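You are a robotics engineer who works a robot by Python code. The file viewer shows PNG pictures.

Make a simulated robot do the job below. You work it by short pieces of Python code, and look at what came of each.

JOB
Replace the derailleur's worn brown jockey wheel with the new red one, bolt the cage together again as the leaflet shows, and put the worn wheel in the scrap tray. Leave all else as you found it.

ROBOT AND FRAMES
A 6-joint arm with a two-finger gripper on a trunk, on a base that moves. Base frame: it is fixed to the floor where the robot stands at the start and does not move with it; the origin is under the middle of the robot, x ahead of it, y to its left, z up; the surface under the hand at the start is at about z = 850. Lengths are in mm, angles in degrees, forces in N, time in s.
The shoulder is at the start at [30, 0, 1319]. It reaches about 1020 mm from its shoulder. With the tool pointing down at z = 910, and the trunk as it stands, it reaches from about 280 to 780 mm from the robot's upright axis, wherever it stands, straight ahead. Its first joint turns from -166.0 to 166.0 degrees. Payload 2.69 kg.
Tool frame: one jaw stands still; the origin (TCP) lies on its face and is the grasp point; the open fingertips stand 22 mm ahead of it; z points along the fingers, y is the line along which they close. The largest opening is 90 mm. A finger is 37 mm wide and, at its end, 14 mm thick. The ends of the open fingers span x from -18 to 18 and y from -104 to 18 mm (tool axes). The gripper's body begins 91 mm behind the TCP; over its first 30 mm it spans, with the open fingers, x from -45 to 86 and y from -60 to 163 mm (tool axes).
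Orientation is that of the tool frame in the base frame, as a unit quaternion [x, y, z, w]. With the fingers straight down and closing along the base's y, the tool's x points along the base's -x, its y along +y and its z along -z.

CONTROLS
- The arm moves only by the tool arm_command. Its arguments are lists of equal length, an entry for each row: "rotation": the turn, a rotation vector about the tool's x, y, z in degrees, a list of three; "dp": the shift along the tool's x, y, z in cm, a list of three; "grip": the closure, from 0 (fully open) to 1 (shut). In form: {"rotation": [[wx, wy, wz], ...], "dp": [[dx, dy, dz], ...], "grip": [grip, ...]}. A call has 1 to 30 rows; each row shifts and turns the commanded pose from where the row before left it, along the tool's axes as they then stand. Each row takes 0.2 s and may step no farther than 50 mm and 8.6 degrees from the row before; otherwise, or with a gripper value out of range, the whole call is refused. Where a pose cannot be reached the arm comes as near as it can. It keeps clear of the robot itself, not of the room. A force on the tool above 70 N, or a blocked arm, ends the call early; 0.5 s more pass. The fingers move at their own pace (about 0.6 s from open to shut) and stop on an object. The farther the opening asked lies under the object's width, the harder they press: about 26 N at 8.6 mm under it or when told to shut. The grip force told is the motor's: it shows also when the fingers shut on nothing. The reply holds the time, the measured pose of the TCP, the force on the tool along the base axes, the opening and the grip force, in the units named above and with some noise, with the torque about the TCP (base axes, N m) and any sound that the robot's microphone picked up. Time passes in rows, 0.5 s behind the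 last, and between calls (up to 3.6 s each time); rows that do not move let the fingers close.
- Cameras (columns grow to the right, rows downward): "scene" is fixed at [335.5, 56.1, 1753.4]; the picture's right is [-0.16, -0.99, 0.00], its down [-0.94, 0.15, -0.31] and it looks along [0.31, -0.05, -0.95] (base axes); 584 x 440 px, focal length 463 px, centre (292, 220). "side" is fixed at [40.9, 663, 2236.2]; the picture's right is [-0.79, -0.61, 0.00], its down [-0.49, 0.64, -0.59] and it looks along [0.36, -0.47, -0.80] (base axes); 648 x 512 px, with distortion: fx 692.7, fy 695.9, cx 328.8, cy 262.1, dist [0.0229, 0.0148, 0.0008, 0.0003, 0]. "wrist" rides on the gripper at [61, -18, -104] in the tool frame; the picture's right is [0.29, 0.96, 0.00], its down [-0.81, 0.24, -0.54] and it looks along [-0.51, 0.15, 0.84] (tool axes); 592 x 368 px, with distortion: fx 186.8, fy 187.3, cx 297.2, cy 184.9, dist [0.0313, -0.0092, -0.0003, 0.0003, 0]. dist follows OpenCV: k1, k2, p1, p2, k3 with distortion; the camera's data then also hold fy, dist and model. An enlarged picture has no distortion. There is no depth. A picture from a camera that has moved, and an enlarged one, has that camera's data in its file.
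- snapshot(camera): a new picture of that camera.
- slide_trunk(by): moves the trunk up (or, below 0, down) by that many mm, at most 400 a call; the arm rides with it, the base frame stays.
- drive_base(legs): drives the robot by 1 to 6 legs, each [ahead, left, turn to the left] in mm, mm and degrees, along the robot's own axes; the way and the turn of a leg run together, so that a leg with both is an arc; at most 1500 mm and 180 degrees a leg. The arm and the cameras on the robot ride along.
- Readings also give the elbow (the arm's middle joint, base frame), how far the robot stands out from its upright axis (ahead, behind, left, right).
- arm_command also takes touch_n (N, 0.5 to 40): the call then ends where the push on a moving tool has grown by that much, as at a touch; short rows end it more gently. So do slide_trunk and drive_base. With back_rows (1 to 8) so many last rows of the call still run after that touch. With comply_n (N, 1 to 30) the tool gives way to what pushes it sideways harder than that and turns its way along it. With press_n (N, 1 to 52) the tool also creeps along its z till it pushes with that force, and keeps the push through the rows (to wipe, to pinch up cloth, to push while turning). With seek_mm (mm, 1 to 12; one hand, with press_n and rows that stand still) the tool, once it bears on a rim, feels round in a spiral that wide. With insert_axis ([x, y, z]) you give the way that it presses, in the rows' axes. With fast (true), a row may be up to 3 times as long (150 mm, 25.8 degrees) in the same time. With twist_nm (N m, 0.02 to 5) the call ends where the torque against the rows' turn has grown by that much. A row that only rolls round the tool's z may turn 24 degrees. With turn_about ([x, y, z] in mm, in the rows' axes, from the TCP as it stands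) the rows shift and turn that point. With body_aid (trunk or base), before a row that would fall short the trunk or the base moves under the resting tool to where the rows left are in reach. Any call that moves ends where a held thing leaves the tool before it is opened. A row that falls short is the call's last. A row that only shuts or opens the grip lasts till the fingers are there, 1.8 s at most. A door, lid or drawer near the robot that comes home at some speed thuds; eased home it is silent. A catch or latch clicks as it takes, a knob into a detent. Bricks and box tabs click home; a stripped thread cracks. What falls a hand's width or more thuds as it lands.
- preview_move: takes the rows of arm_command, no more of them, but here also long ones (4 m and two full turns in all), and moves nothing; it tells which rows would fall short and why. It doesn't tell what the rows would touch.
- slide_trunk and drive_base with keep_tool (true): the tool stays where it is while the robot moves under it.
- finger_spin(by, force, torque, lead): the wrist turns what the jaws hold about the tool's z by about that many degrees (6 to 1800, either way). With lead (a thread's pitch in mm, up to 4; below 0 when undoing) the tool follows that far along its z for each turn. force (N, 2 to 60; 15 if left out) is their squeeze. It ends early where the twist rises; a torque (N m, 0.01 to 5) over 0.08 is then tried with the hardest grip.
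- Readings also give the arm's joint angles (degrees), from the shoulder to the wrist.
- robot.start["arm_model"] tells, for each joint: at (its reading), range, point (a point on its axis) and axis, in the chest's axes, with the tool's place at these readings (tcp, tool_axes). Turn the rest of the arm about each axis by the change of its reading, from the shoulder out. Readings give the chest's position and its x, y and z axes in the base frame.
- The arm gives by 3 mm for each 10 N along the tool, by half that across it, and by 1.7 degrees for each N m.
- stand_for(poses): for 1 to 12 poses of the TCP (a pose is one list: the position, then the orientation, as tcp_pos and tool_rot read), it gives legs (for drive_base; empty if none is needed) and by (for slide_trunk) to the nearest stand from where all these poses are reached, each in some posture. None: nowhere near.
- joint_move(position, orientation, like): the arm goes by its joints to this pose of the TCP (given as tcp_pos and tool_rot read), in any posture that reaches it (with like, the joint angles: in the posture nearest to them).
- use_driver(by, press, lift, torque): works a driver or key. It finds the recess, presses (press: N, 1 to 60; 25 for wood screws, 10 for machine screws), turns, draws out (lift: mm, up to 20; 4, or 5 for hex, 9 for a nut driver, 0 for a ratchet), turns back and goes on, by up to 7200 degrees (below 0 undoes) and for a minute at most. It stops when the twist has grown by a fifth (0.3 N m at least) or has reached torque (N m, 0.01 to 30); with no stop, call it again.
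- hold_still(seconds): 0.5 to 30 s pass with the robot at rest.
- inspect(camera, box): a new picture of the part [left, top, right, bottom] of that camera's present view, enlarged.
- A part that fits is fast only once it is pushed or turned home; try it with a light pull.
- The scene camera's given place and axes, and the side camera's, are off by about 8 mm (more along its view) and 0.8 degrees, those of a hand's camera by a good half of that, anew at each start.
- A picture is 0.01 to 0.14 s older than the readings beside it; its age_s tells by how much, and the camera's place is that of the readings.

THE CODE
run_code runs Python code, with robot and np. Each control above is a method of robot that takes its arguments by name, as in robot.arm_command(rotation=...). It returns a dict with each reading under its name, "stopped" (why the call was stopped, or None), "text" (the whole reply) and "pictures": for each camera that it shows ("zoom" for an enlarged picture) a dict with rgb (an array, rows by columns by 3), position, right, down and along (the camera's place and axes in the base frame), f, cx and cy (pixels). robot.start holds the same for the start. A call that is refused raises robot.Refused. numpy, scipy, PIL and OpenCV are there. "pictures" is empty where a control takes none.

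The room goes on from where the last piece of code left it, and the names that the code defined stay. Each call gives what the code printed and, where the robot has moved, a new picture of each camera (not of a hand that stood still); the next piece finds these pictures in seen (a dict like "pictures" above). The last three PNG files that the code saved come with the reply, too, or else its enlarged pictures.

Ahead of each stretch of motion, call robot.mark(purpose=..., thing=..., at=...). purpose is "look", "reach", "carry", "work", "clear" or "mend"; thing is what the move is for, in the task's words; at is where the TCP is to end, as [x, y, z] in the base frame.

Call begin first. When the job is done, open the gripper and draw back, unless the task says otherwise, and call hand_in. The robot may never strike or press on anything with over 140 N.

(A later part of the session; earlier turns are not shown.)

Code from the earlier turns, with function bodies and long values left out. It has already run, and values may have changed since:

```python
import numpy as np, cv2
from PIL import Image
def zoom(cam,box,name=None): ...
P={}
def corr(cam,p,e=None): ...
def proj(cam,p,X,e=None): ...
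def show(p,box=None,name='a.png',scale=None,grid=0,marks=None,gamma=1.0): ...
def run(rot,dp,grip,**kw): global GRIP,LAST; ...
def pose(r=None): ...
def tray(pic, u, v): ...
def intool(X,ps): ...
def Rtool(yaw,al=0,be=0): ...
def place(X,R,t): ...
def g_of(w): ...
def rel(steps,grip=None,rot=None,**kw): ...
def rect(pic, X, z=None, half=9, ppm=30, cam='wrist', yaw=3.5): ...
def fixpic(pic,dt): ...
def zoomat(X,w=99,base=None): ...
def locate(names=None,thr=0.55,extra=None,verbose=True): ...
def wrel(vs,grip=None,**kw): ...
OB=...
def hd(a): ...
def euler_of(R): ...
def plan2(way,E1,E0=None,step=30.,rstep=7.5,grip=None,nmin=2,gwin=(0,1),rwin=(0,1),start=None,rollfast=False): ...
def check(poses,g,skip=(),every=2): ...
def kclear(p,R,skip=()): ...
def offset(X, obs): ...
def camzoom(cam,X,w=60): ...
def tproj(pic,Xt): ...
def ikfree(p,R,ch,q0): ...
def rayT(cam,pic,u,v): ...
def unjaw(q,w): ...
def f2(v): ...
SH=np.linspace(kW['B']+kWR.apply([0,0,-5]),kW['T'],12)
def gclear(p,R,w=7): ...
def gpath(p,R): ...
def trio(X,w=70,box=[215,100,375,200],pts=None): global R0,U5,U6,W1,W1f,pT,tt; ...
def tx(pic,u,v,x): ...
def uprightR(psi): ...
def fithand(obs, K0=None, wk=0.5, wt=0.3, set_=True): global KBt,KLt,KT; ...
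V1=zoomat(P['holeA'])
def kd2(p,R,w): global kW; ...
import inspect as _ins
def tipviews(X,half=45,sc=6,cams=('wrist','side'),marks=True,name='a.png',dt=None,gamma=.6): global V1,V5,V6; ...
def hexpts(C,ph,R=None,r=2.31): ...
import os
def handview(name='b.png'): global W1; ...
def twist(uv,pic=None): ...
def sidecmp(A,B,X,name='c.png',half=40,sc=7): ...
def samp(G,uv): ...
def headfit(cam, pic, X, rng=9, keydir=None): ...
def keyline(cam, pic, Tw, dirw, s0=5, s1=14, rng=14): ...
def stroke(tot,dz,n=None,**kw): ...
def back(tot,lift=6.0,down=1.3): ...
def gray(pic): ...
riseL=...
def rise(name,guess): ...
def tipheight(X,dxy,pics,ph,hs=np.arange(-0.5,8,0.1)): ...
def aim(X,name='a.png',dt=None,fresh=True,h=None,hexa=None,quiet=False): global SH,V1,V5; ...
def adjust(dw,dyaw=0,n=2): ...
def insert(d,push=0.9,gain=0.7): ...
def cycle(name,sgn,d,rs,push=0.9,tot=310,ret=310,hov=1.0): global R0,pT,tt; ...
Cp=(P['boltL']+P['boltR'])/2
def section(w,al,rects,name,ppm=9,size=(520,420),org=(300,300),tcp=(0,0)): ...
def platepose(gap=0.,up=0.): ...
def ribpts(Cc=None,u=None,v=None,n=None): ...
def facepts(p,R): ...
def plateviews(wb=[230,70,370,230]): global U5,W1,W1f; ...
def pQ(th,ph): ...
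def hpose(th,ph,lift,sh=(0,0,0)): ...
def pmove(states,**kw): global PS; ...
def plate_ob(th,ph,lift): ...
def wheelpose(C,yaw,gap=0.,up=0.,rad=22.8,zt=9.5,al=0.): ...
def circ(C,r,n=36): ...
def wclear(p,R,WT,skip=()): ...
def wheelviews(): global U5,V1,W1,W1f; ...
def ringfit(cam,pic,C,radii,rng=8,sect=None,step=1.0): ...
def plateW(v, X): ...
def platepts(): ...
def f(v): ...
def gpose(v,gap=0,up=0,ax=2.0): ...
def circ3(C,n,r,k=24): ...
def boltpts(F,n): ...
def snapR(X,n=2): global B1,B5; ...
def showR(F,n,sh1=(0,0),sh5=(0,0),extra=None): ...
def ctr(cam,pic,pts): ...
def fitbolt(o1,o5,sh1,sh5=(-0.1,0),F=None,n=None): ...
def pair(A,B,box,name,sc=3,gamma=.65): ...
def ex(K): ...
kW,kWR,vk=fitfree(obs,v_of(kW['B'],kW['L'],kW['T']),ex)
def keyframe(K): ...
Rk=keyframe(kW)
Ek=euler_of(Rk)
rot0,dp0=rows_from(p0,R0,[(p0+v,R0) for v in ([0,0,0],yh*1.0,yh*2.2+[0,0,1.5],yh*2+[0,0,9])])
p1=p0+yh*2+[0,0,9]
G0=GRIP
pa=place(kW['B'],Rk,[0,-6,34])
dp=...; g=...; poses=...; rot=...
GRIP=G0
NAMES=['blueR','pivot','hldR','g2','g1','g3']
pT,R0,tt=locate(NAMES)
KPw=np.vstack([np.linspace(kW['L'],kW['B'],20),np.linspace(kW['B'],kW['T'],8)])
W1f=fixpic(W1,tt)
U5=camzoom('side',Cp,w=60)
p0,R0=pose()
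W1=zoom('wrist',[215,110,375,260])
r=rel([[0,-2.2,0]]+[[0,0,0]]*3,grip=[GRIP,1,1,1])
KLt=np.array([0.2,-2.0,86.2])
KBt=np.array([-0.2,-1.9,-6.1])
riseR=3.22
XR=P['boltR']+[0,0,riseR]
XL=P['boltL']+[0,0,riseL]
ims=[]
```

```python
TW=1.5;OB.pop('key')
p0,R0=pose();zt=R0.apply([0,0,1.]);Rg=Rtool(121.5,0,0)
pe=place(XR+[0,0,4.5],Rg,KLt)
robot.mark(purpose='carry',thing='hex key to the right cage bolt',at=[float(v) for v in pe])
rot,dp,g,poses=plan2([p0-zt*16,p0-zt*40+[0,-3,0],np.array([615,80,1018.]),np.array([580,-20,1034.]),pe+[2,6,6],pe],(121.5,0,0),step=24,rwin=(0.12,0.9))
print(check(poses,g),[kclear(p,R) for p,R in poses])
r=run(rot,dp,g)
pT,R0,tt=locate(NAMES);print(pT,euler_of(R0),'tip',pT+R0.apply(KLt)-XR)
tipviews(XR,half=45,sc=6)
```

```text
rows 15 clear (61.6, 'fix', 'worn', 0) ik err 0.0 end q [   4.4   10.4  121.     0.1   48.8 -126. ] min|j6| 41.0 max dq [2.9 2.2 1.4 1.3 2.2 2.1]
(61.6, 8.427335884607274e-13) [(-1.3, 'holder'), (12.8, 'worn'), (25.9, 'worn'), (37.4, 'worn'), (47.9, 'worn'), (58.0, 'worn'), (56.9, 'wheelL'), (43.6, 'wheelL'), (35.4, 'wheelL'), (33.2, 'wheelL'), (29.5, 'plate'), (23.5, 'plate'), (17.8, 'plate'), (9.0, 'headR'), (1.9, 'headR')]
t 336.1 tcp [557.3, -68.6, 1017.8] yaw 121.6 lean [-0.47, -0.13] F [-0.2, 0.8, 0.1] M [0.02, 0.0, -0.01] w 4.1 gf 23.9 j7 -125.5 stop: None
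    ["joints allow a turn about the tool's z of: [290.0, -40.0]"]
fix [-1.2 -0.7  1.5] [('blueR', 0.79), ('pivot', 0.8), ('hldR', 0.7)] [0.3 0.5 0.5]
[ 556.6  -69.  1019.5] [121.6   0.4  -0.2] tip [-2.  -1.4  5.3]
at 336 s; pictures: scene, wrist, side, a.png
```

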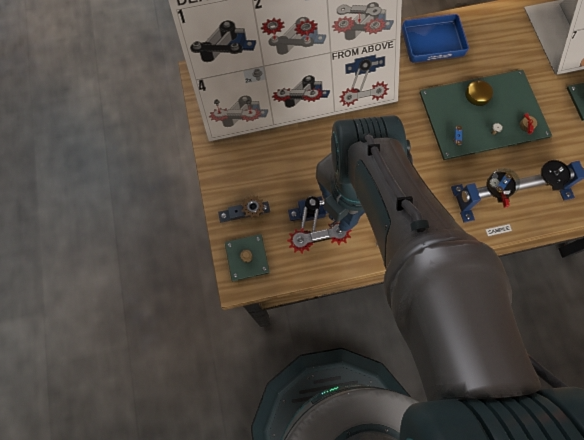

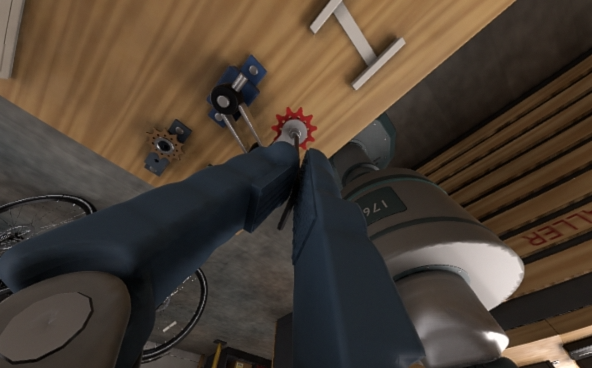

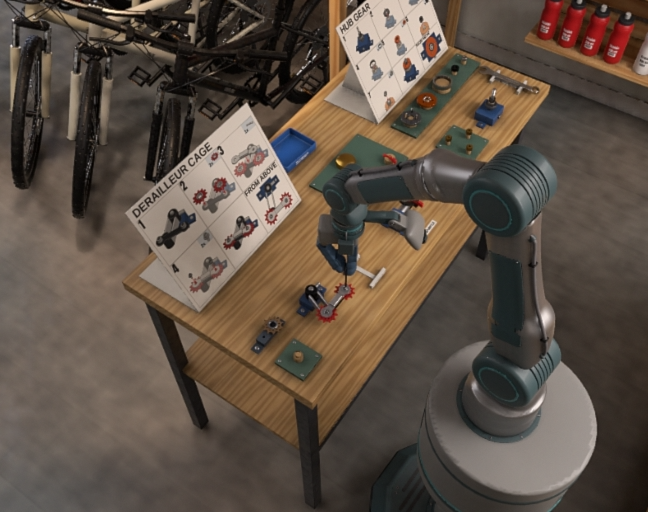

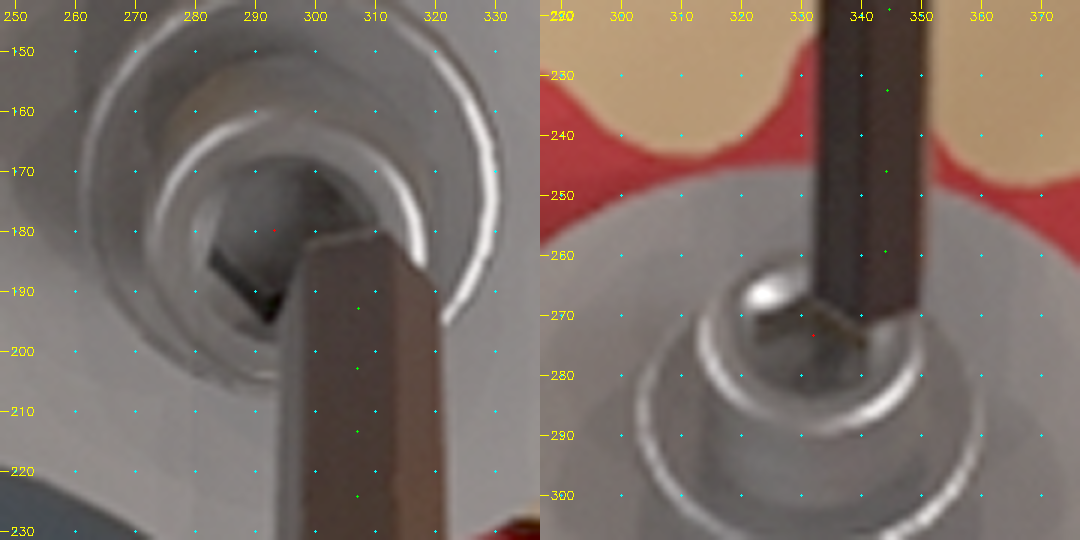

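```python
def aim(X,name='a.png',fresh=True,hexa=None,hprior=None):
    global V1,V5,SH
    p,R=pose();Tw=p+tt+R.apply(KLt);dirw=R.apply(KBt-KLt);dirw/=np.linalg.norm(dirw);ph=euler_of(R)[0]-TW
    if fresh: V1=zoomat(X);V5=camzoom('side',X+[0,0,5])
    A=[];b=[];pics=[];info={}
    for cam,pic in (('wrist',fixpic(V1,tt)),('side',V5)):
        hc,s=headfit(cam,pic,X);kc,n,wd=keyline(cam,pic,Tw,dirw);sh=hc-proj(cam,pic,X)
        G=gray(pic);o=corr(cam,pic)[0]-X;o[2]=0;o/=np.linalg.norm(o)
        V=[hd(ph+60*k)*2.31 for k in range(7)];E=[(V[k]*(1-t)+V[k+1]*t,hd(ph+60*k+30)) for k in range(6) if (hd(ph+60*k+30)@o)*(1 if cam=='side' else 1)>0.3 for t in np.linspace(.15,.85,5)]
        EA=np.array([e[0] for e in E]);EN=np.array([e[1] for e in E]);c0=proj(cam,pic,Tw)
        out=proj(cam,pic,Tw+EA+EN*.3)-c0;inn=proj(cam,pic,Tw+EA-EN*.3)-c0;t=np.array([-n[1],n[0]])
        ss=np.arange(-10,10,.25);sc=np.array([(samp(G,kc+t*q+out)-samp(G,kc+t*q+inn)).mean() for q in ss])
        # the key's end is the first good edge, coming down the key
        up=np.sign(t@(proj(cam,pic,Tw+dirw)-c0));pk=[i for i in range(1,len(ss)-1) if sc[i]>=sc[i-1] and sc[i]>=sc[i+1] and sc[i]>0.45*sc.max()]
        q=ss[max(pk,key=lambda i:ss[i]*up)] if pk else ss[sc.argmax()];tc=kc+t*q
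        J=np.column_stack([proj(cam,pic,X+e)-proj(cam,pic,X) for e in np.eye(3)])
        A+=[n@J,0.5*t@J];b+=[n@(tc-hc),0.5*t@(tc-hc)];pics.append((cam,pic,sh,tc));info[cam]=(sh.round(1).tolist(),round(float(s)*1e3,1),round(float(wd),1))
    d,*_=np.linalg.lstsq(np.array(A),np.array(b),rcond=None);res=np.array(A)@d-b;ims=[]
    for cam,pic,sh,tc in pics:
        u,v=np.round(proj(cam,pic,X)+sh).astype(int)
        mk=[(proj(cam,pic,circ(X,2.7,18))+sh,(255,0,0)),(proj(cam,pic,hexpts(X+d,ph))+sh,(0,255,0))]
        if hexa is not None: mk.append((proj(cam,pic,hexpts(X-[0,0,.5],hexa,r=2.45))+sh,(255,255,0)))
        show(pic,[u-30,v-30,u+30,v+30],'tmp.png',scale=8,gamma=.6,marks=mk);ims.append(np.array(Image.open('tmp.png')))
    os.remove('tmp.png');Image.fromarray(np.hstack(ims)).save(name)
    print('aim',info,'offset',np.round(d,2).tolist(),'res',res.round(1),'by pose',(Tw-X).round(1),'key phase %.0f'%(ph%60))
    return d
d=aim(XR,fresh=False,name='b.png')
print(offset(XR,[('wrist',fixpic(V1,tt),np.array([295.3,182.3]),(307.7,192),1),('side',V5,np.array([331.5,273]),(341,264.5),1)]))
if abs(d[2]-4)<1.5:
    robot.mark(purpose='work',thing='right cage bolt: screw it in',at=[float(v) for v in place(XR-[0,0,2.5],R0,KLt)])
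    r=wrel([[-d[0]*.8,-d[1]*.8,-(d[2]-1.7)*.85]])
    pT,R0,tt=locate(NAMES);d=aim(XR,hexa=0)
```

```text
aim {'wrist': ([1.9, 3.6], 24.5, 4.8), 'side': ([-0.1, -0.3], 18.8, 3.9)} offset [-1.69, -1.28, 3.93] res [-0.8 -0.2  1.  -0.1] by pose [-2.  -1.4  5.3] key phase 0
(array([-1.8, -1.2,  3.4]), array([-0.5, -0.1,  0.6, -0. ]))
t 336.6 tcp [556.9, -68.2, 1016.2] yaw 121.7 lean [-0.51, 0.02] F [0.2, 0.2, 0.0] M [0.0, 0.01, -0.01] w 4.1 gf 23.1 j7 -125.4 stop: None
    ["joints allow a turn about the tool's z of: [290.0, -40.0]"]
fix [-1.8  0.3  1.5] [('blueR', 0.78), ('pivot', 0.79), ('hldR', 0.72)] [0.9 0.8 0.2]
aim {'wrist': ([1.9, 2.6], 35.7, 4.8), 'side': ([-0.1, -0.3], 19.5, 3.9)} offset [0.58, -0.71, 0.43] res [-0.3 -0.1  0.4 -0.1] by pose [-0.4 -0.2  2.7] key phase 0
at 337 s; pictures: scene, wrist, side, b.png, a.png
```

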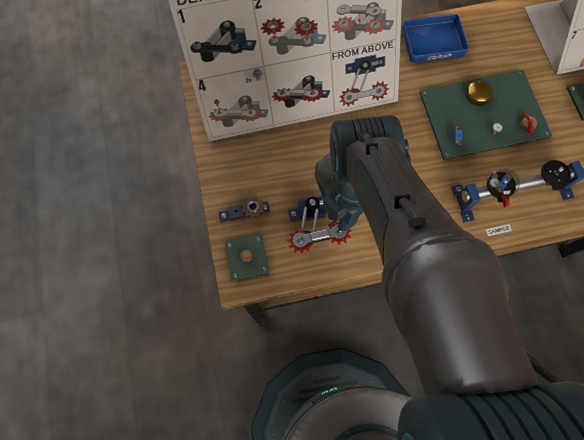

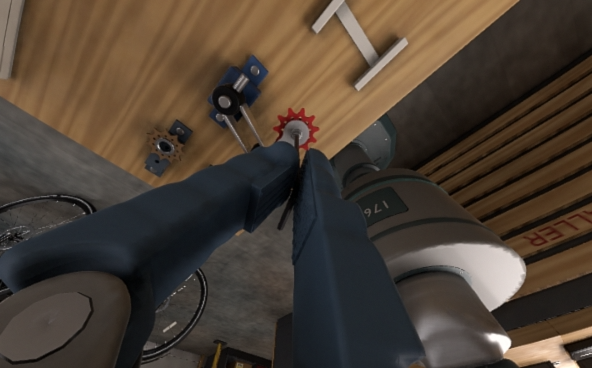

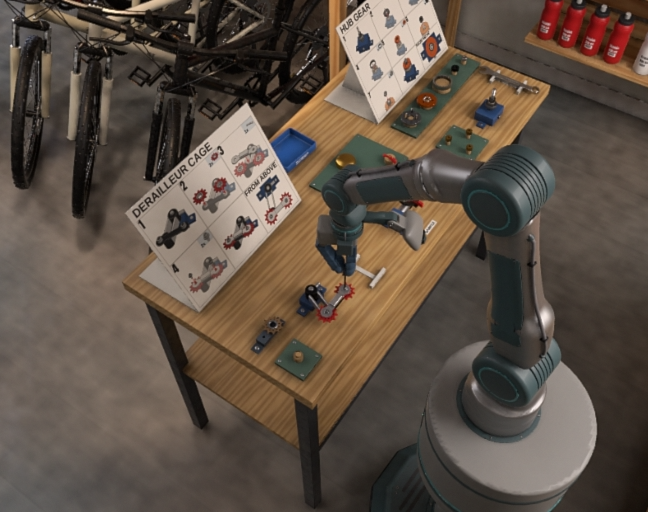

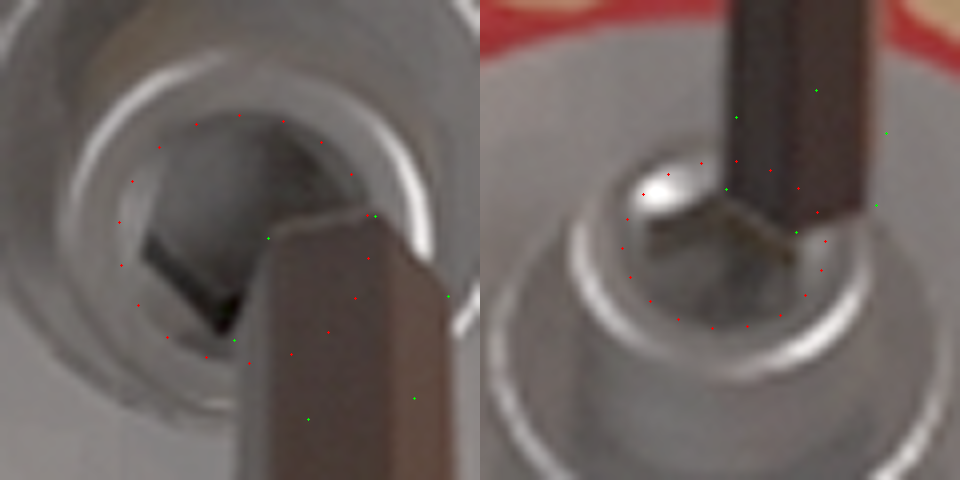

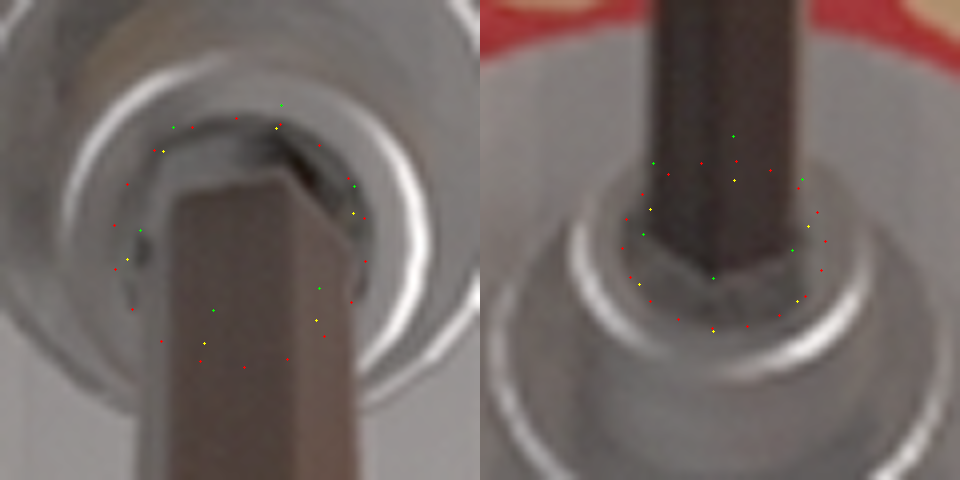

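```python
src=_ins.getsource(aim).replace("ss=np.arange(-10,10,.25)","ss=np.arange(-10,10,.25) if cam=='side' else np.arange(-4.5,4.5,.25)")
exec(src)
d=aim(XR,fresh=False,hexa=0,name='b.png')
if np.hypot(*d[:2])<0.5:
    Fz=insert(d,push=1.0)
    print(rise('boltR',3.2))
    if Fz<6:
        stroke(-120,-0.25)
        print(rise('boltR',3.0))
```

```text
aim {'wrist': ([1.9, 2.6], 35.7, 4.8), 'side': ([-0.1, -0.3], 19.5, 3.9)} offset [-0.15, 0.07, 2.05] res [-0.8 -0.2  1.1 -0.2] by pose [-0.4 -0.2  2.7] key phase 0
t 338.0 tcp [557.3, -66.9, 1011.7] yaw 121.7 lean [-0.37, -0.19] F [0.2, -1.2, 2.6] M [-0.14, -0.02, -0.01] w 4.1 gf 23.6 j7 -125.1 stop: None
    ['mean force: [0.8, -0.75, 2.58]', "joints allow a turn about the tool's z of: [290.0, -40.0]"]
(np.float64(3.32), np.float64(-0.02), np.float64(28.4))
t 339.6 tcp [560.6, -63.9, 1011.6] yaw 1.7 lean [-0.34, -0.23] F [-0.2, -1.6, 3.1] M [-0.02, 0.0, -0.03] w 4.1 gf 23.3 j7 -4.6 stop: None
    ["joints allow a turn about the tool's z of: [170.0, -160.0]"]
(np.float64(3.09), np.float64(-0.05), np.float64(27.7))
at 340 s; pictures: scene, wrist, side, b.png
```

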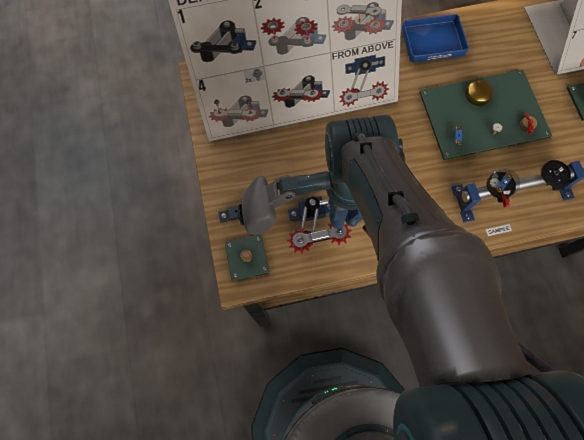

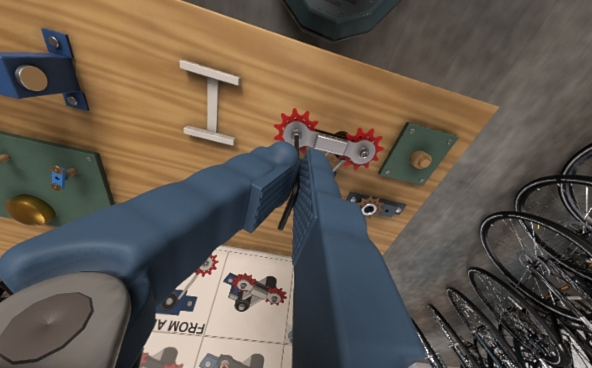

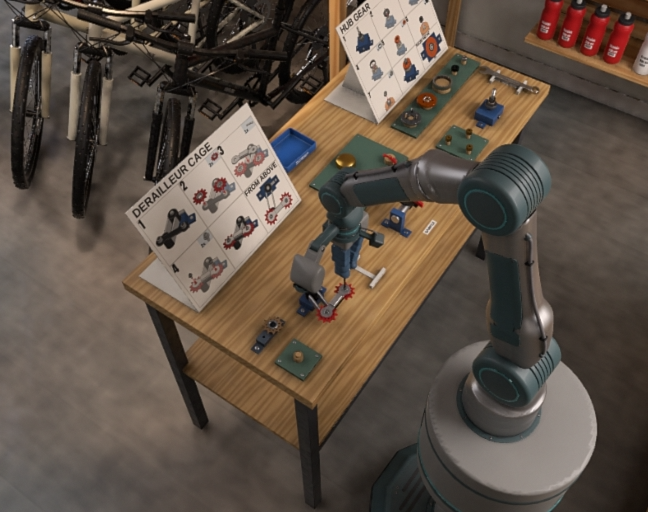

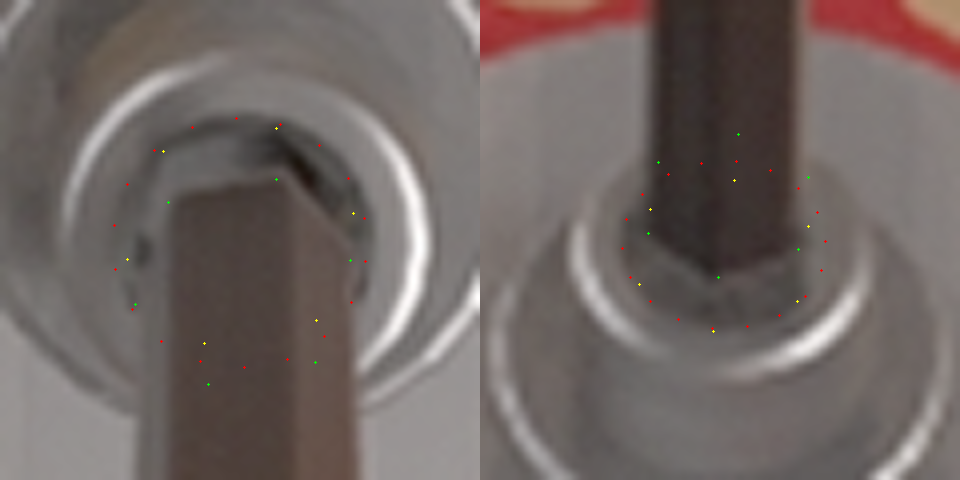

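```python
stroke(-147,-0.33);riseR=2.66
back(309,lift=5.6,down=1.2)
m=rise('boltR',riseR);print(m);riseR=float(m[0])
pT,R0,tt=locate(NAMES,verbose=False);d=aim(P['boltR']+[0,0,riseR]);handview()
```

```text
t 341.2 tcp [560.8, -68.5, 1011.0] yaw -145.4 lean [0.0, 0.0] F [0.0, -0.1, 3.0] M [0.01, -0.11, -0.03] w 4.1 gf 23.8 j7 141.6 stop: None
    ["joints allow a turn about the tool's z of: [30.0, -310.0]"]
t 344.7 tcp [559.3, -69.0, 1015.6] yaw 163.2 lean [-0.26, -0.19] F [-0.5, -0.7, -0.5] M [0.0, -0.01, 0.01] w 4.1 gf 23.4 j7 -167.0 stop: None
    ["joints allow a turn about the tool's z of: [340.0, 0.0]"]
(np.float64(2.73), np.float64(-0.02), np.float64(22.0))
aim {'wrist': ([2.5, -4.2], 22.8, 4.9), 'side': ([-0.1, -0.0], 21.9, 4.3)} offset [0.56, 0.13, 1.94] res [ 1.5  2.3 -2.3  1.7] by pose [ 1.7 -0.1  1.1] key phase 42
at 345 s; pictures: scene, wrist, side, a.png, b.png
```

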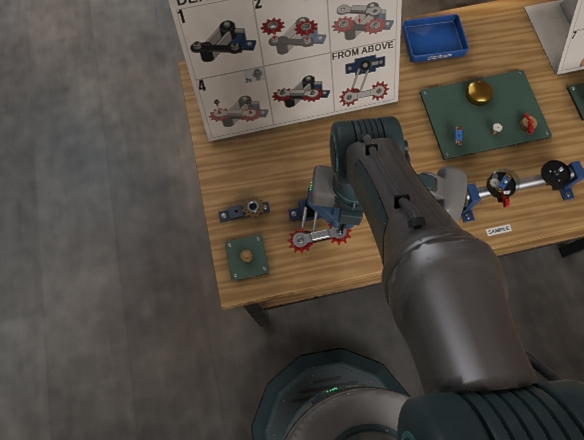

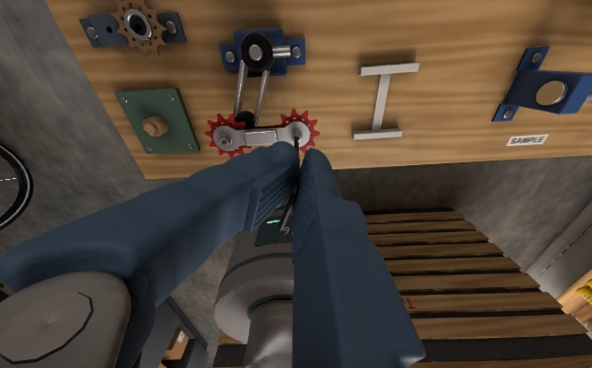

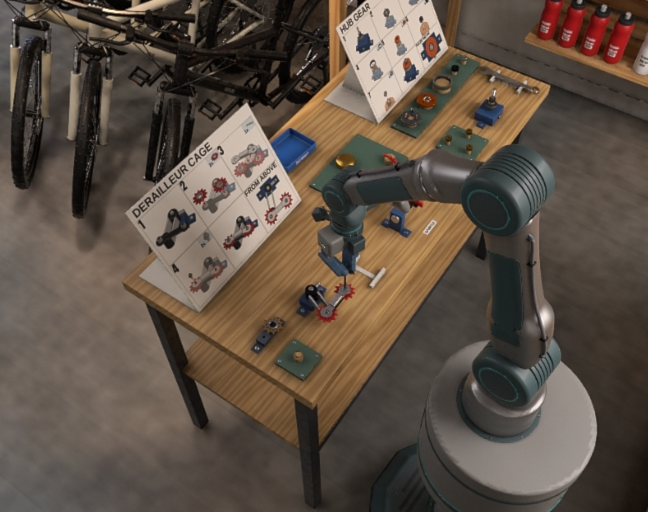

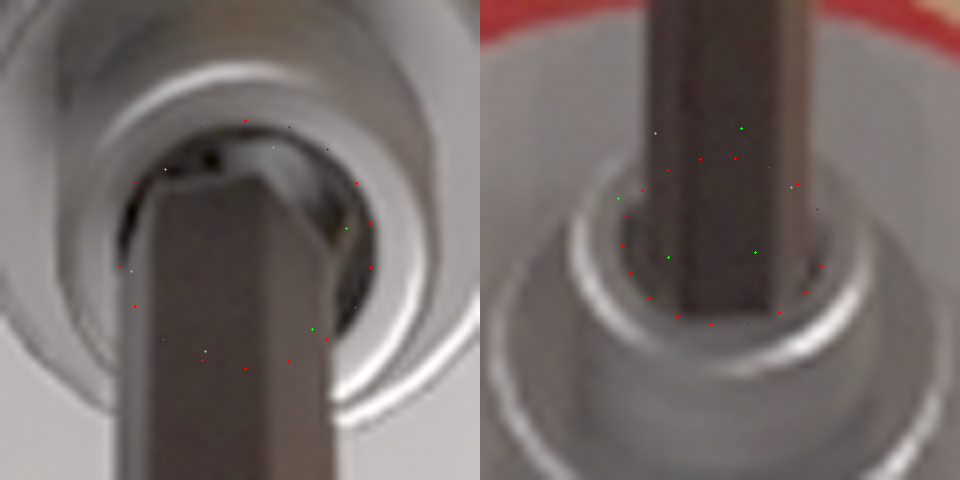

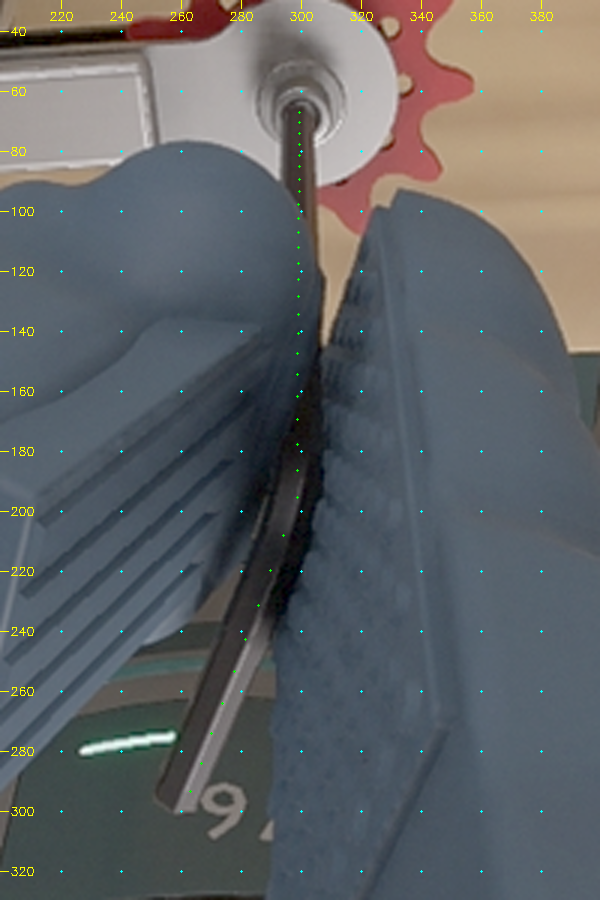

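```python
aim_v=aim
def tipheight(X,dxy,pics,ph,hs=np.arange(-0.8,7,0.1)):
    tot=np.zeros(len(hs));each=[]
    for cam,pic,sh in pics:
        G=gray(pic);o=corr(cam,pic)[0]-X;o[2]=0;o/=np.linalg.norm(o);sc=[]
        V=[hd(ph+60*k)*2.31 for k in range(7)]
        E=[(V[k]*(1-t)+V[k+1]*t,hd(ph+60*k+30)) for k in range(6) if hd(ph+60*k+30)@o>0.3 for t in np.linspace(.1,.9,7)]
        E=[e for e in E if abs(np.cross(o,e[0])[2])<1.5];A=np.array([e[0] for e in E])
        for h in hs:
            C=X+[dxy[0],dxy[1],h]+A
            sc.append((samp(G,proj(cam,pic,C-[0,0,.5])+sh)-samp(G,proj(cam,pic,C+[0,0,.5])+sh)).mean()-0.7*np.abs(samp(G,proj(cam,pic,C+[0,0,.6])+sh)-samp(G,proj(cam,pic,C+[0,0,4])+sh)).mean())
        tot+=sc;each.append(round(float(hs[np.argmax(sc)]),1))
    return float(hs[np.argmax(tot)]),each
def aim(X,name='a.png',fresh=True,hexa=None):
    global V1,V5,SH
    p,R=pose();Tw=p+tt+R.apply(KLt);dirw=R.apply(KBt-KLt);dirw/=np.linalg.norm(dirw);ph=euler_of(R)[0]-TW
    if fresh: V1=zoomat(X);V5=camzoom('side',X+[0,0,5])
    rows=[];ims=[];hs={};pics=[]
    for cam,pic in (('wrist',fixpic(V1,tt)),('side',V5)):
        hc,s=headfit(cam,pic,X);kc,n,wd=keyline(cam,pic,Tw,dirw,s0=4,s1=11);sh=hc-proj(cam,pic,X);hs[cam]=sh.round(1).tolist(),round(float(s)*1e3,1),round(float(wd),1)
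        J=np.column_stack([proj(cam,pic,X+e)-proj(cam,pic,X) for e in np.eye(3)])
        rows.append((n@J,n@(kc-hc)));pics.append((cam,pic,sh))
    h=(Tw-X)[2];A=np.array([a[:2] for a,b in rows]);b=np.array([b-a[2]*h for a,b in rows]);d=np.linalg.solve(A,b)
    h,each=tipheight(X,d,pics,ph);SH=pics
    for cam,pic,sh in pics:
        u,v=np.round(proj(cam,pic,X)+sh).astype(int)
        mk=[(proj(cam,pic,circ(X,2.7,18))+sh,(255,0,0)),(proj(cam,pic,hexpts(X+[d[0],d[1],h],ph))+sh,(0,255,0))]
        if hexa is not None: mk.append((proj(cam,pic,hexpts(X-[0,0,.5],hexa,r=2.45))+sh,(255,255,0)))
        show(pic,[u-30,v-30,u+30,v+30],'tmp.png',scale=8,gamma=.6,marks=mk);ims.append(np.array(Image.open('tmp.png')))
    os.remove('tmp.png');Image.fromarray(np.hstack(ims)).save(name)
    print('aim',hs,'offset',np.round(d,2).tolist(),'h %.1f'%h,each,'by pose',(Tw-X).round(1),'key phase %.0f'%(ph%60))
    return np.r_[d,h]
XR=P['boltR']+[0,0,riseR]
d=aim(XR,fresh=False)
print(offset(XR,[('wrist',fixpic(V1,tt),np.array([0,0.]),(-2.5,3.75),1),('side',V5,np.array([0,0.]),(1,1.5),1)]))
```

```text
aim {'wrist': ([2.5, -4.2], 22.8, 5.2), 'side': ([-0.1, -0.0], 21.9, 4.3)} offset [-0.04, 0.07] h 2.0 [2.0, -0.6] by pose [ 1.7 -0.1  1.1] key phase 42
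(array([-0.5,  0.4,  0.4]), array([ 0.1,  0.1, -0.1,  0. ]))
at 345 s; pictures: a.png
```

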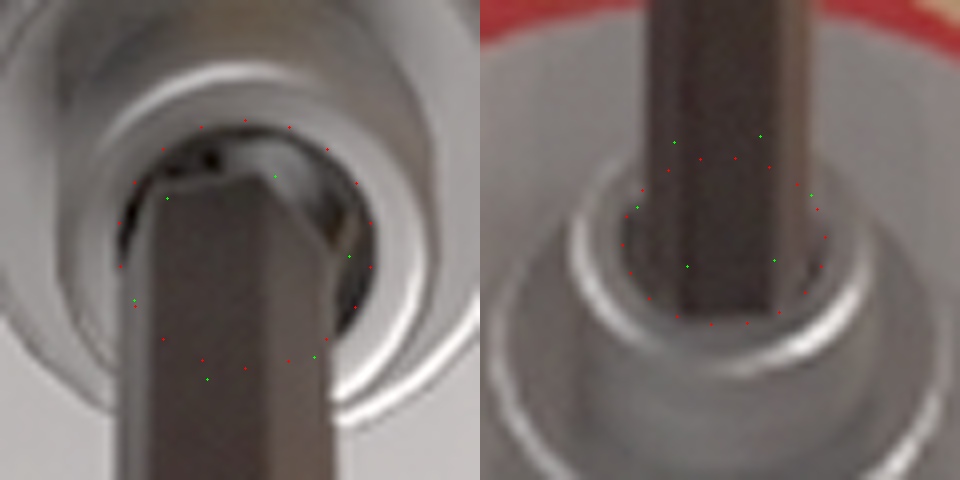

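```python
exec(_ins.getsource(aim).replace("s0=4,s1=11","s0=7 if cam=='wrist' else 6,s1=15"))
d=aim(XR,fresh=False)
```

```text
aim {'wrist': ([2.5, -4.2], 22.8, 4.9), 'side': ([-0.1, -0.0], 21.9, 4.3)} offset [-0.2, 0.39] h -0.0 [1.4, -0.1] by pose [ 1.7 -0.1  1.1] key phase 42
at 345 s; pictures: a.png
```

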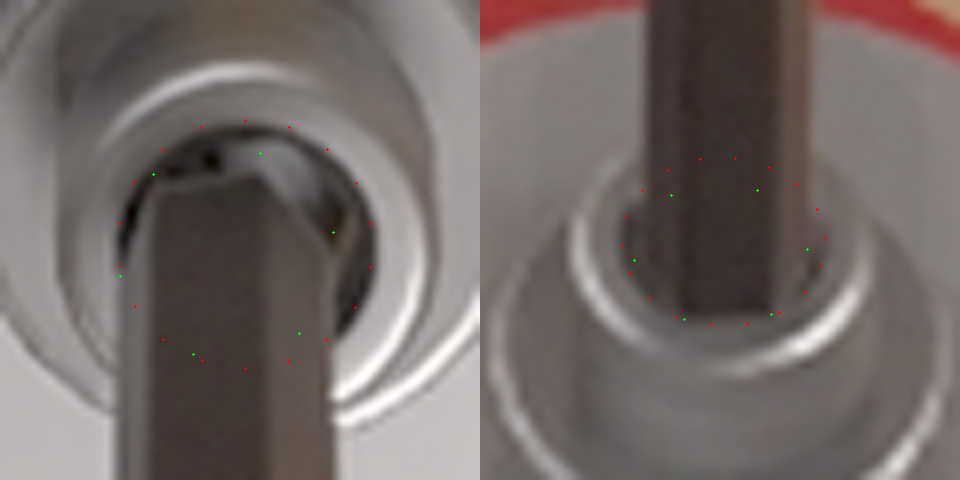

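```python
def retip(X,d):
    global KLt
    cam,pic,sh=SH[0];uv=proj(cam,pic,X+d)+sh;o,v=tray(V1,*uv);q=o+v*(86.2-o[2])/v[2]
    KLt=np.array([0.5*KLt[0]+0.5*q[0],KLt[1],86.2]);return q.round(2)
d=np.array([-0.35,0.4,0.2]);print(retip(XR,d),retip(XR,d))
def cycle(name,sgn,d,rs,push=0.9,tot=309,ret=309,hov=1.7):
    global pT,R0,tt
    Fz=insert(d,push)
    if Fz>6: print('not seated');return None,rs,False
    adv=sgn*0.8*(tot-9)/360
    stroke(sgn*tot,adv)
    back(-sgn*ret,lift=5.8,down=5.8-(hov+2.5+push))
    m=rise(name,rs+adv);print('rise',[float(v) for v in m],'expected',round(rs+adv,2))
    ok=abs(m[0]-rs-adv)<0.15 and abs(m[1])<0.8
    rs=float(m[0])
    pT,R0,tt=locate(NAMES,verbose=False)
    X=P[name]+[0,0,rs];d=aim(X);print('tip in tool',retip(X,d))
    return d,rs,ok and np.hypot(*d[:2])<1.1 and 0<=d[2]<3.2
for i in range(3):
    d,riseR,ok=cycle('boltR',-1,d,riseR)
    if not ok: break
handview()
```

```text
[-0.8 -1.8 86.2] [-0.8 -1.8 86.2]
t 345.9 tcp [559.0, -69.0, 1012.6] yaw 163.2 lean [-0.28, -0.31] F [-0.2, -0.7, 3.5] M [-0.07, -0.03, 0.01] w 4.1 gf 23.7 j7 -166.8 stop: None
    ['mean force: [0.75, -1.04, 2.9]', "joints allow a turn about the tool's z of: [340.0, 0.0]"]
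t 349.0 tcp [560.3, -67.1, 1009.7] yaw -145.9 lean [0.22, 0.07] F [1.7, -0.1, 3.6] M [-0.04, -0.21, 0.0] w 4.1 gf 23.5 j7 142.1 stop: None
    ["joints allow a turn about the tool's z of: [30.0, -310.0]"]
t 352.2 tcp [559.3, -68.1, 1013.7] yaw 163.2 lean [-0.47, -0.05] F [0.8, 0.3, -0.2] M [0.0, -0.02, 0.01] w 4.1 gf 23.5 j7 -167.0 stop: None
    ["joints allow a turn about the tool's z of: [340.0, 0.0]"]
rise [2.04, -0.03, 21.0] expected 2.06
aim {'wrist': ([1.2, -0.1], 16.4, 4.9), 'side': ([-0.1, -0.0], 21.0, 4.3)} offset [-0.64, 0.48] h -0.3 [1.3, -0.4] by pose [0.5 0.4 1.9] key phase 42
tip in tool [-0.9 -1.8 86.2]
at 352 s; pictures: scene, wrist, side, a.png, b.png
```

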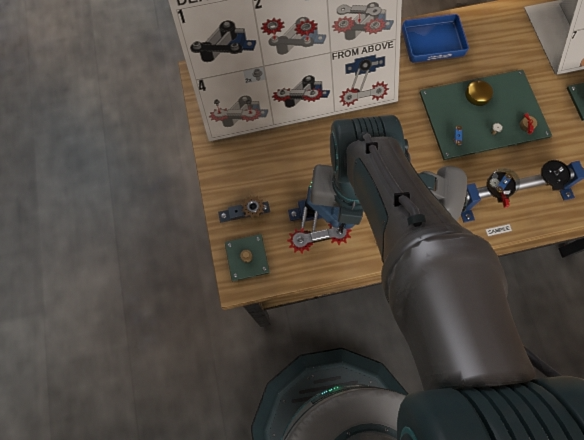

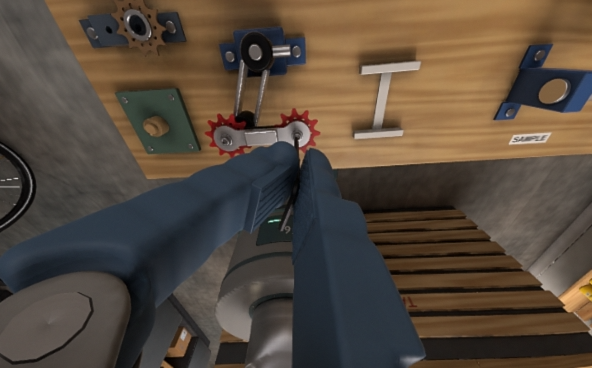

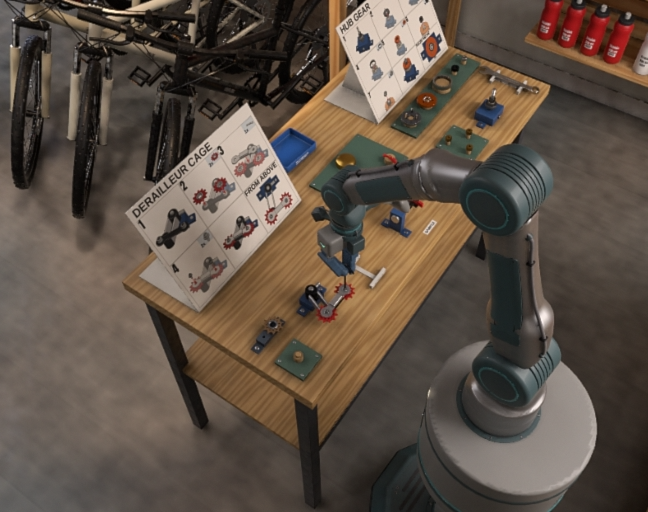

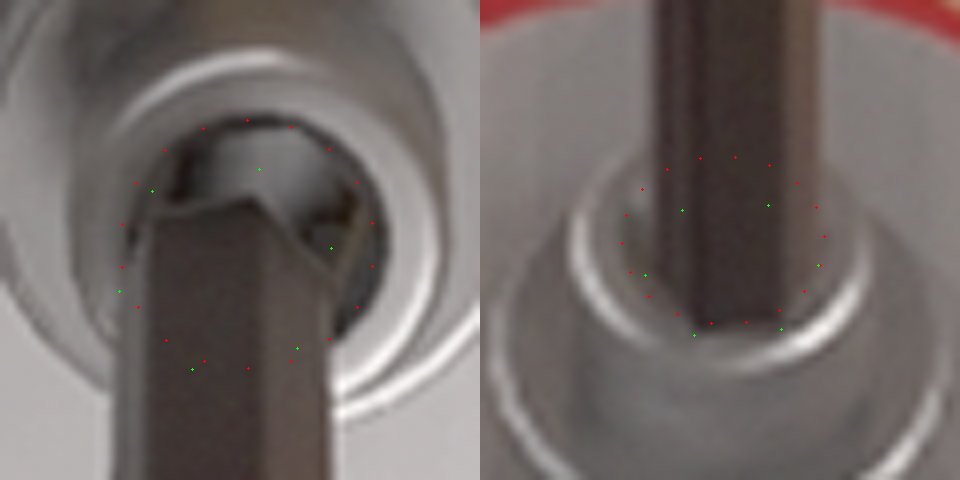

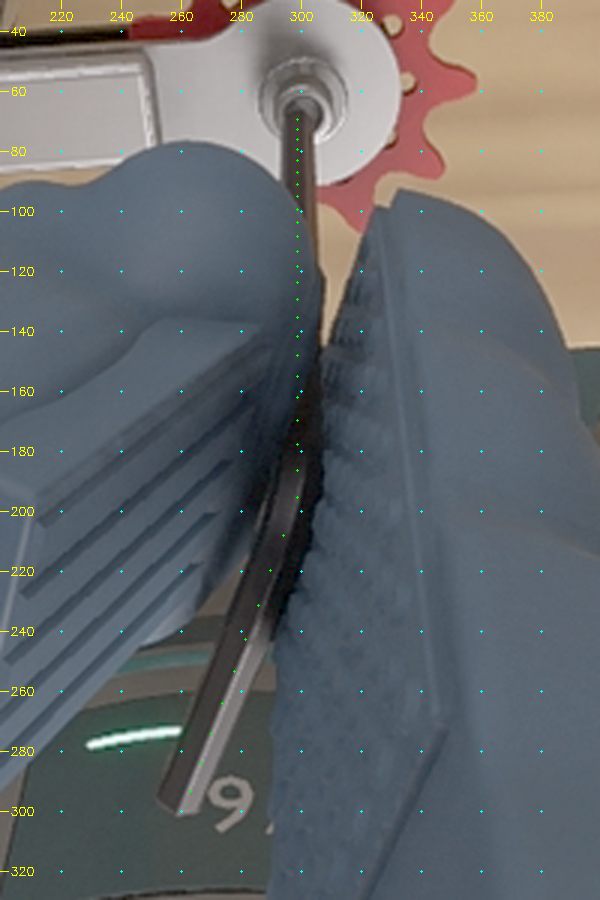

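```python
headfit0=headfit
def headfit(cam,pic,X,rng=9):
    if cam=='side': return headfit0(cam,pic,X,rng)
    G=gray(pic);c=proj(cam,pic,X);upv=proj(cam,pic,X+[0,0,5])-c;upv/=np.linalg.norm(upv);A=np.arange(0,360,5)
    U=np.array([[proj(cam,pic,X+hd(a)*r) for r in (2.62,2.95,3.5)] for a in A])
    dirs=U[:,-1]-c;dirs/=np.linalg.norm(dirs,axis=1)[:,None];U=U[dirs@upv<0.3]
    def sc(s):
        I=samp(G,U+s);return np.clip(I[:,1]-I[:,0],-.05,.08).mean()-0.3*np.abs(I[:,2]-I[:,1]).mean()
    best=max(((sc(np.array([a,b])),a,b) for a in np.arange(-rng,rng+.1,.5) for b in np.arange(-rng,rng+.1,.5)))
    return c+best[1:],best[0]
XR=P['boltR']+[0,0,riseR]
d=aim(XR,fresh=False)
print(offset(XR,[('wrist',fixpic(V1,tt),np.array([0,0.]),(-4.5,7.75),1),('side',V5,np.array([0,0.]),(2,2.5),1)]))
```

```text
aim {'wrist': ([2.5, -0.5], 59.1, 4.9), 'side': ([-0.1, -0.0], 21.0, 4.3)} offset [-0.83, 0.7] h 0.3 [1.0, 0.1] by pose [0.4 0.4 1.9] key phase 42
(array([-1.1,  0.8,  0.9]), array([ 0.1,  0. , -0.1,  0. ]))
at 352 s; pictures: a.png
```

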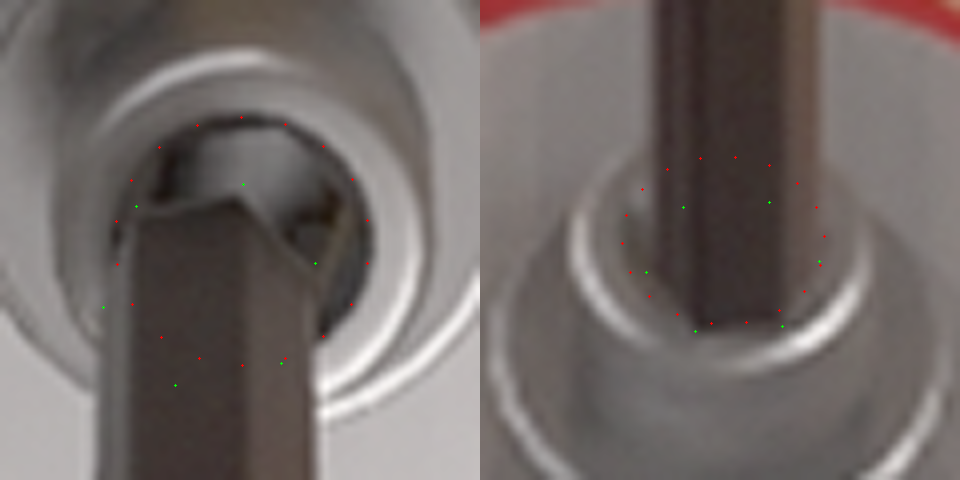

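```python
d=np.array([-1.0,0.75,0.6]);print(retip(XR,d),retip(XR,d))
def insert(d,push=0.9,gain=0.75):
    tot=d[2]+2.5+push
    first=max(0,d[2]-1.0);rest=tot-first
    rows=[[-gain*d[0],-gain*d[1],-first]]+([[0,0,0]] if np.hypot(*d[:2])>0.7 else [])+[[0,0,-rest/3]]*3+[[0,0,0]]*2
    r=wrel(rows);F=r.get('mean force',r['wrist_force']);return F[2]
for i in range(2):
    d,riseR,ok=cycle('boltR',-1,d,riseR,hov=2.2)
    if not ok: break
handview()
```

```text
[-1.4 -1.7 86.2] [-1.4 -1.7 86.2]
t 353.6 tcp [559.7, -68.8, 1013.4] yaw 163.6 lean [-0.45, 0.07] F [-1.2, 0.3, 4.7] M [-0.03, 0.05, 0.03] w 4.1 gf 23.5 j7 -167.5 stop: None
    ['mean force: [-0.77, 0.24, 5.45]', "joints allow a turn about the tool's z of: [340.0, 0.0]"]
t 356.7 tcp [561.3, -68.0, 1010.2] yaw -145.6 lean [0.11, 0.03] F [1.6, -0.3, 2.2] M [-0.05, -0.11, -0.01] w 4.1 gf 23.5 j7 141.8 stop: None
    ["joints allow a turn about the tool's z of: [30.0, -310.0]"]
t 359.9 tcp [559.5, -67.9, 1013.1] yaw 163.0 lean [-0.03, -0.23] F [0.6, -0.3, -0.4] M [-0.01, -0.03, -0.01] w 4.1 gf 23.6 j7 -166.6 stop: None
    ["joints allow a turn about the tool's z of: [340.0, 0.0]"]
rise [1.33, -0.03, 18.6] expected 1.37
aim {'wrist': ([1.0, 1.0], 32.9, 4.7), 'side': ([-0.1, -0.0], 18.6, 4.5)} offset [0.18, -0.12] h 3.0 [3.2, 2.9] by pose [ 0.4 -0.1  3.4] key phase 42
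tip in tool [-1.5 -1.7 86.2]
t 361.2 tcp [560.3, -70.0, 1010.3] yaw 163.7 lean [-0.03, -0.23] F [0.3, -0.1, 2.4] M [0.03, -0.05, -0.02] w 4.1 gf 23.5 j7 -167.1 stop: None
    ['mean force: [0.26, 0.09, 2.98]', "joints allow a turn about the tool's z of: [340.0, 0.0]"]
t 364.2 tcp [561.1, -67.3, 1008.8] yaw -145.7 lean [0.03, -0.11] F [1.3, 0.2, 2.7] M [0.04, -0.13, 0.01] w 4.1 gf 23.9 j7 142.1 stop: None
    ["joints allow a turn about the tool's z of: [30.0, -310.0]"]
t 367.5 tcp [559.3, -68.4, 1013.3] yaw 163.1 lean [-0.05, -0.34] F [0.3, -0.1, -0.3] M [-0.03, -0.02, 0.02] w 4.1 gf 22.7 j7 -166.5 stop: None
    ["joints allow a turn about the tool's z of: [340.0, 0.0]"]
rise [0.68, -0.03, 19.4] expected 0.66
aim {'wrist': ([1.0, 2.5], 59.3, 4.9), 'side': ([-0.1, -0.0], 19.3, 4.5)} offset [-0.11, 0.24] h 2.0 [2.1, 1.4] by pose [0.1 0.4 2.6] key phase 42
tip in tool [-1.7 -1.6 86.2]
at 367 s; pictures: scene, wrist, side, a.png, b.png
```

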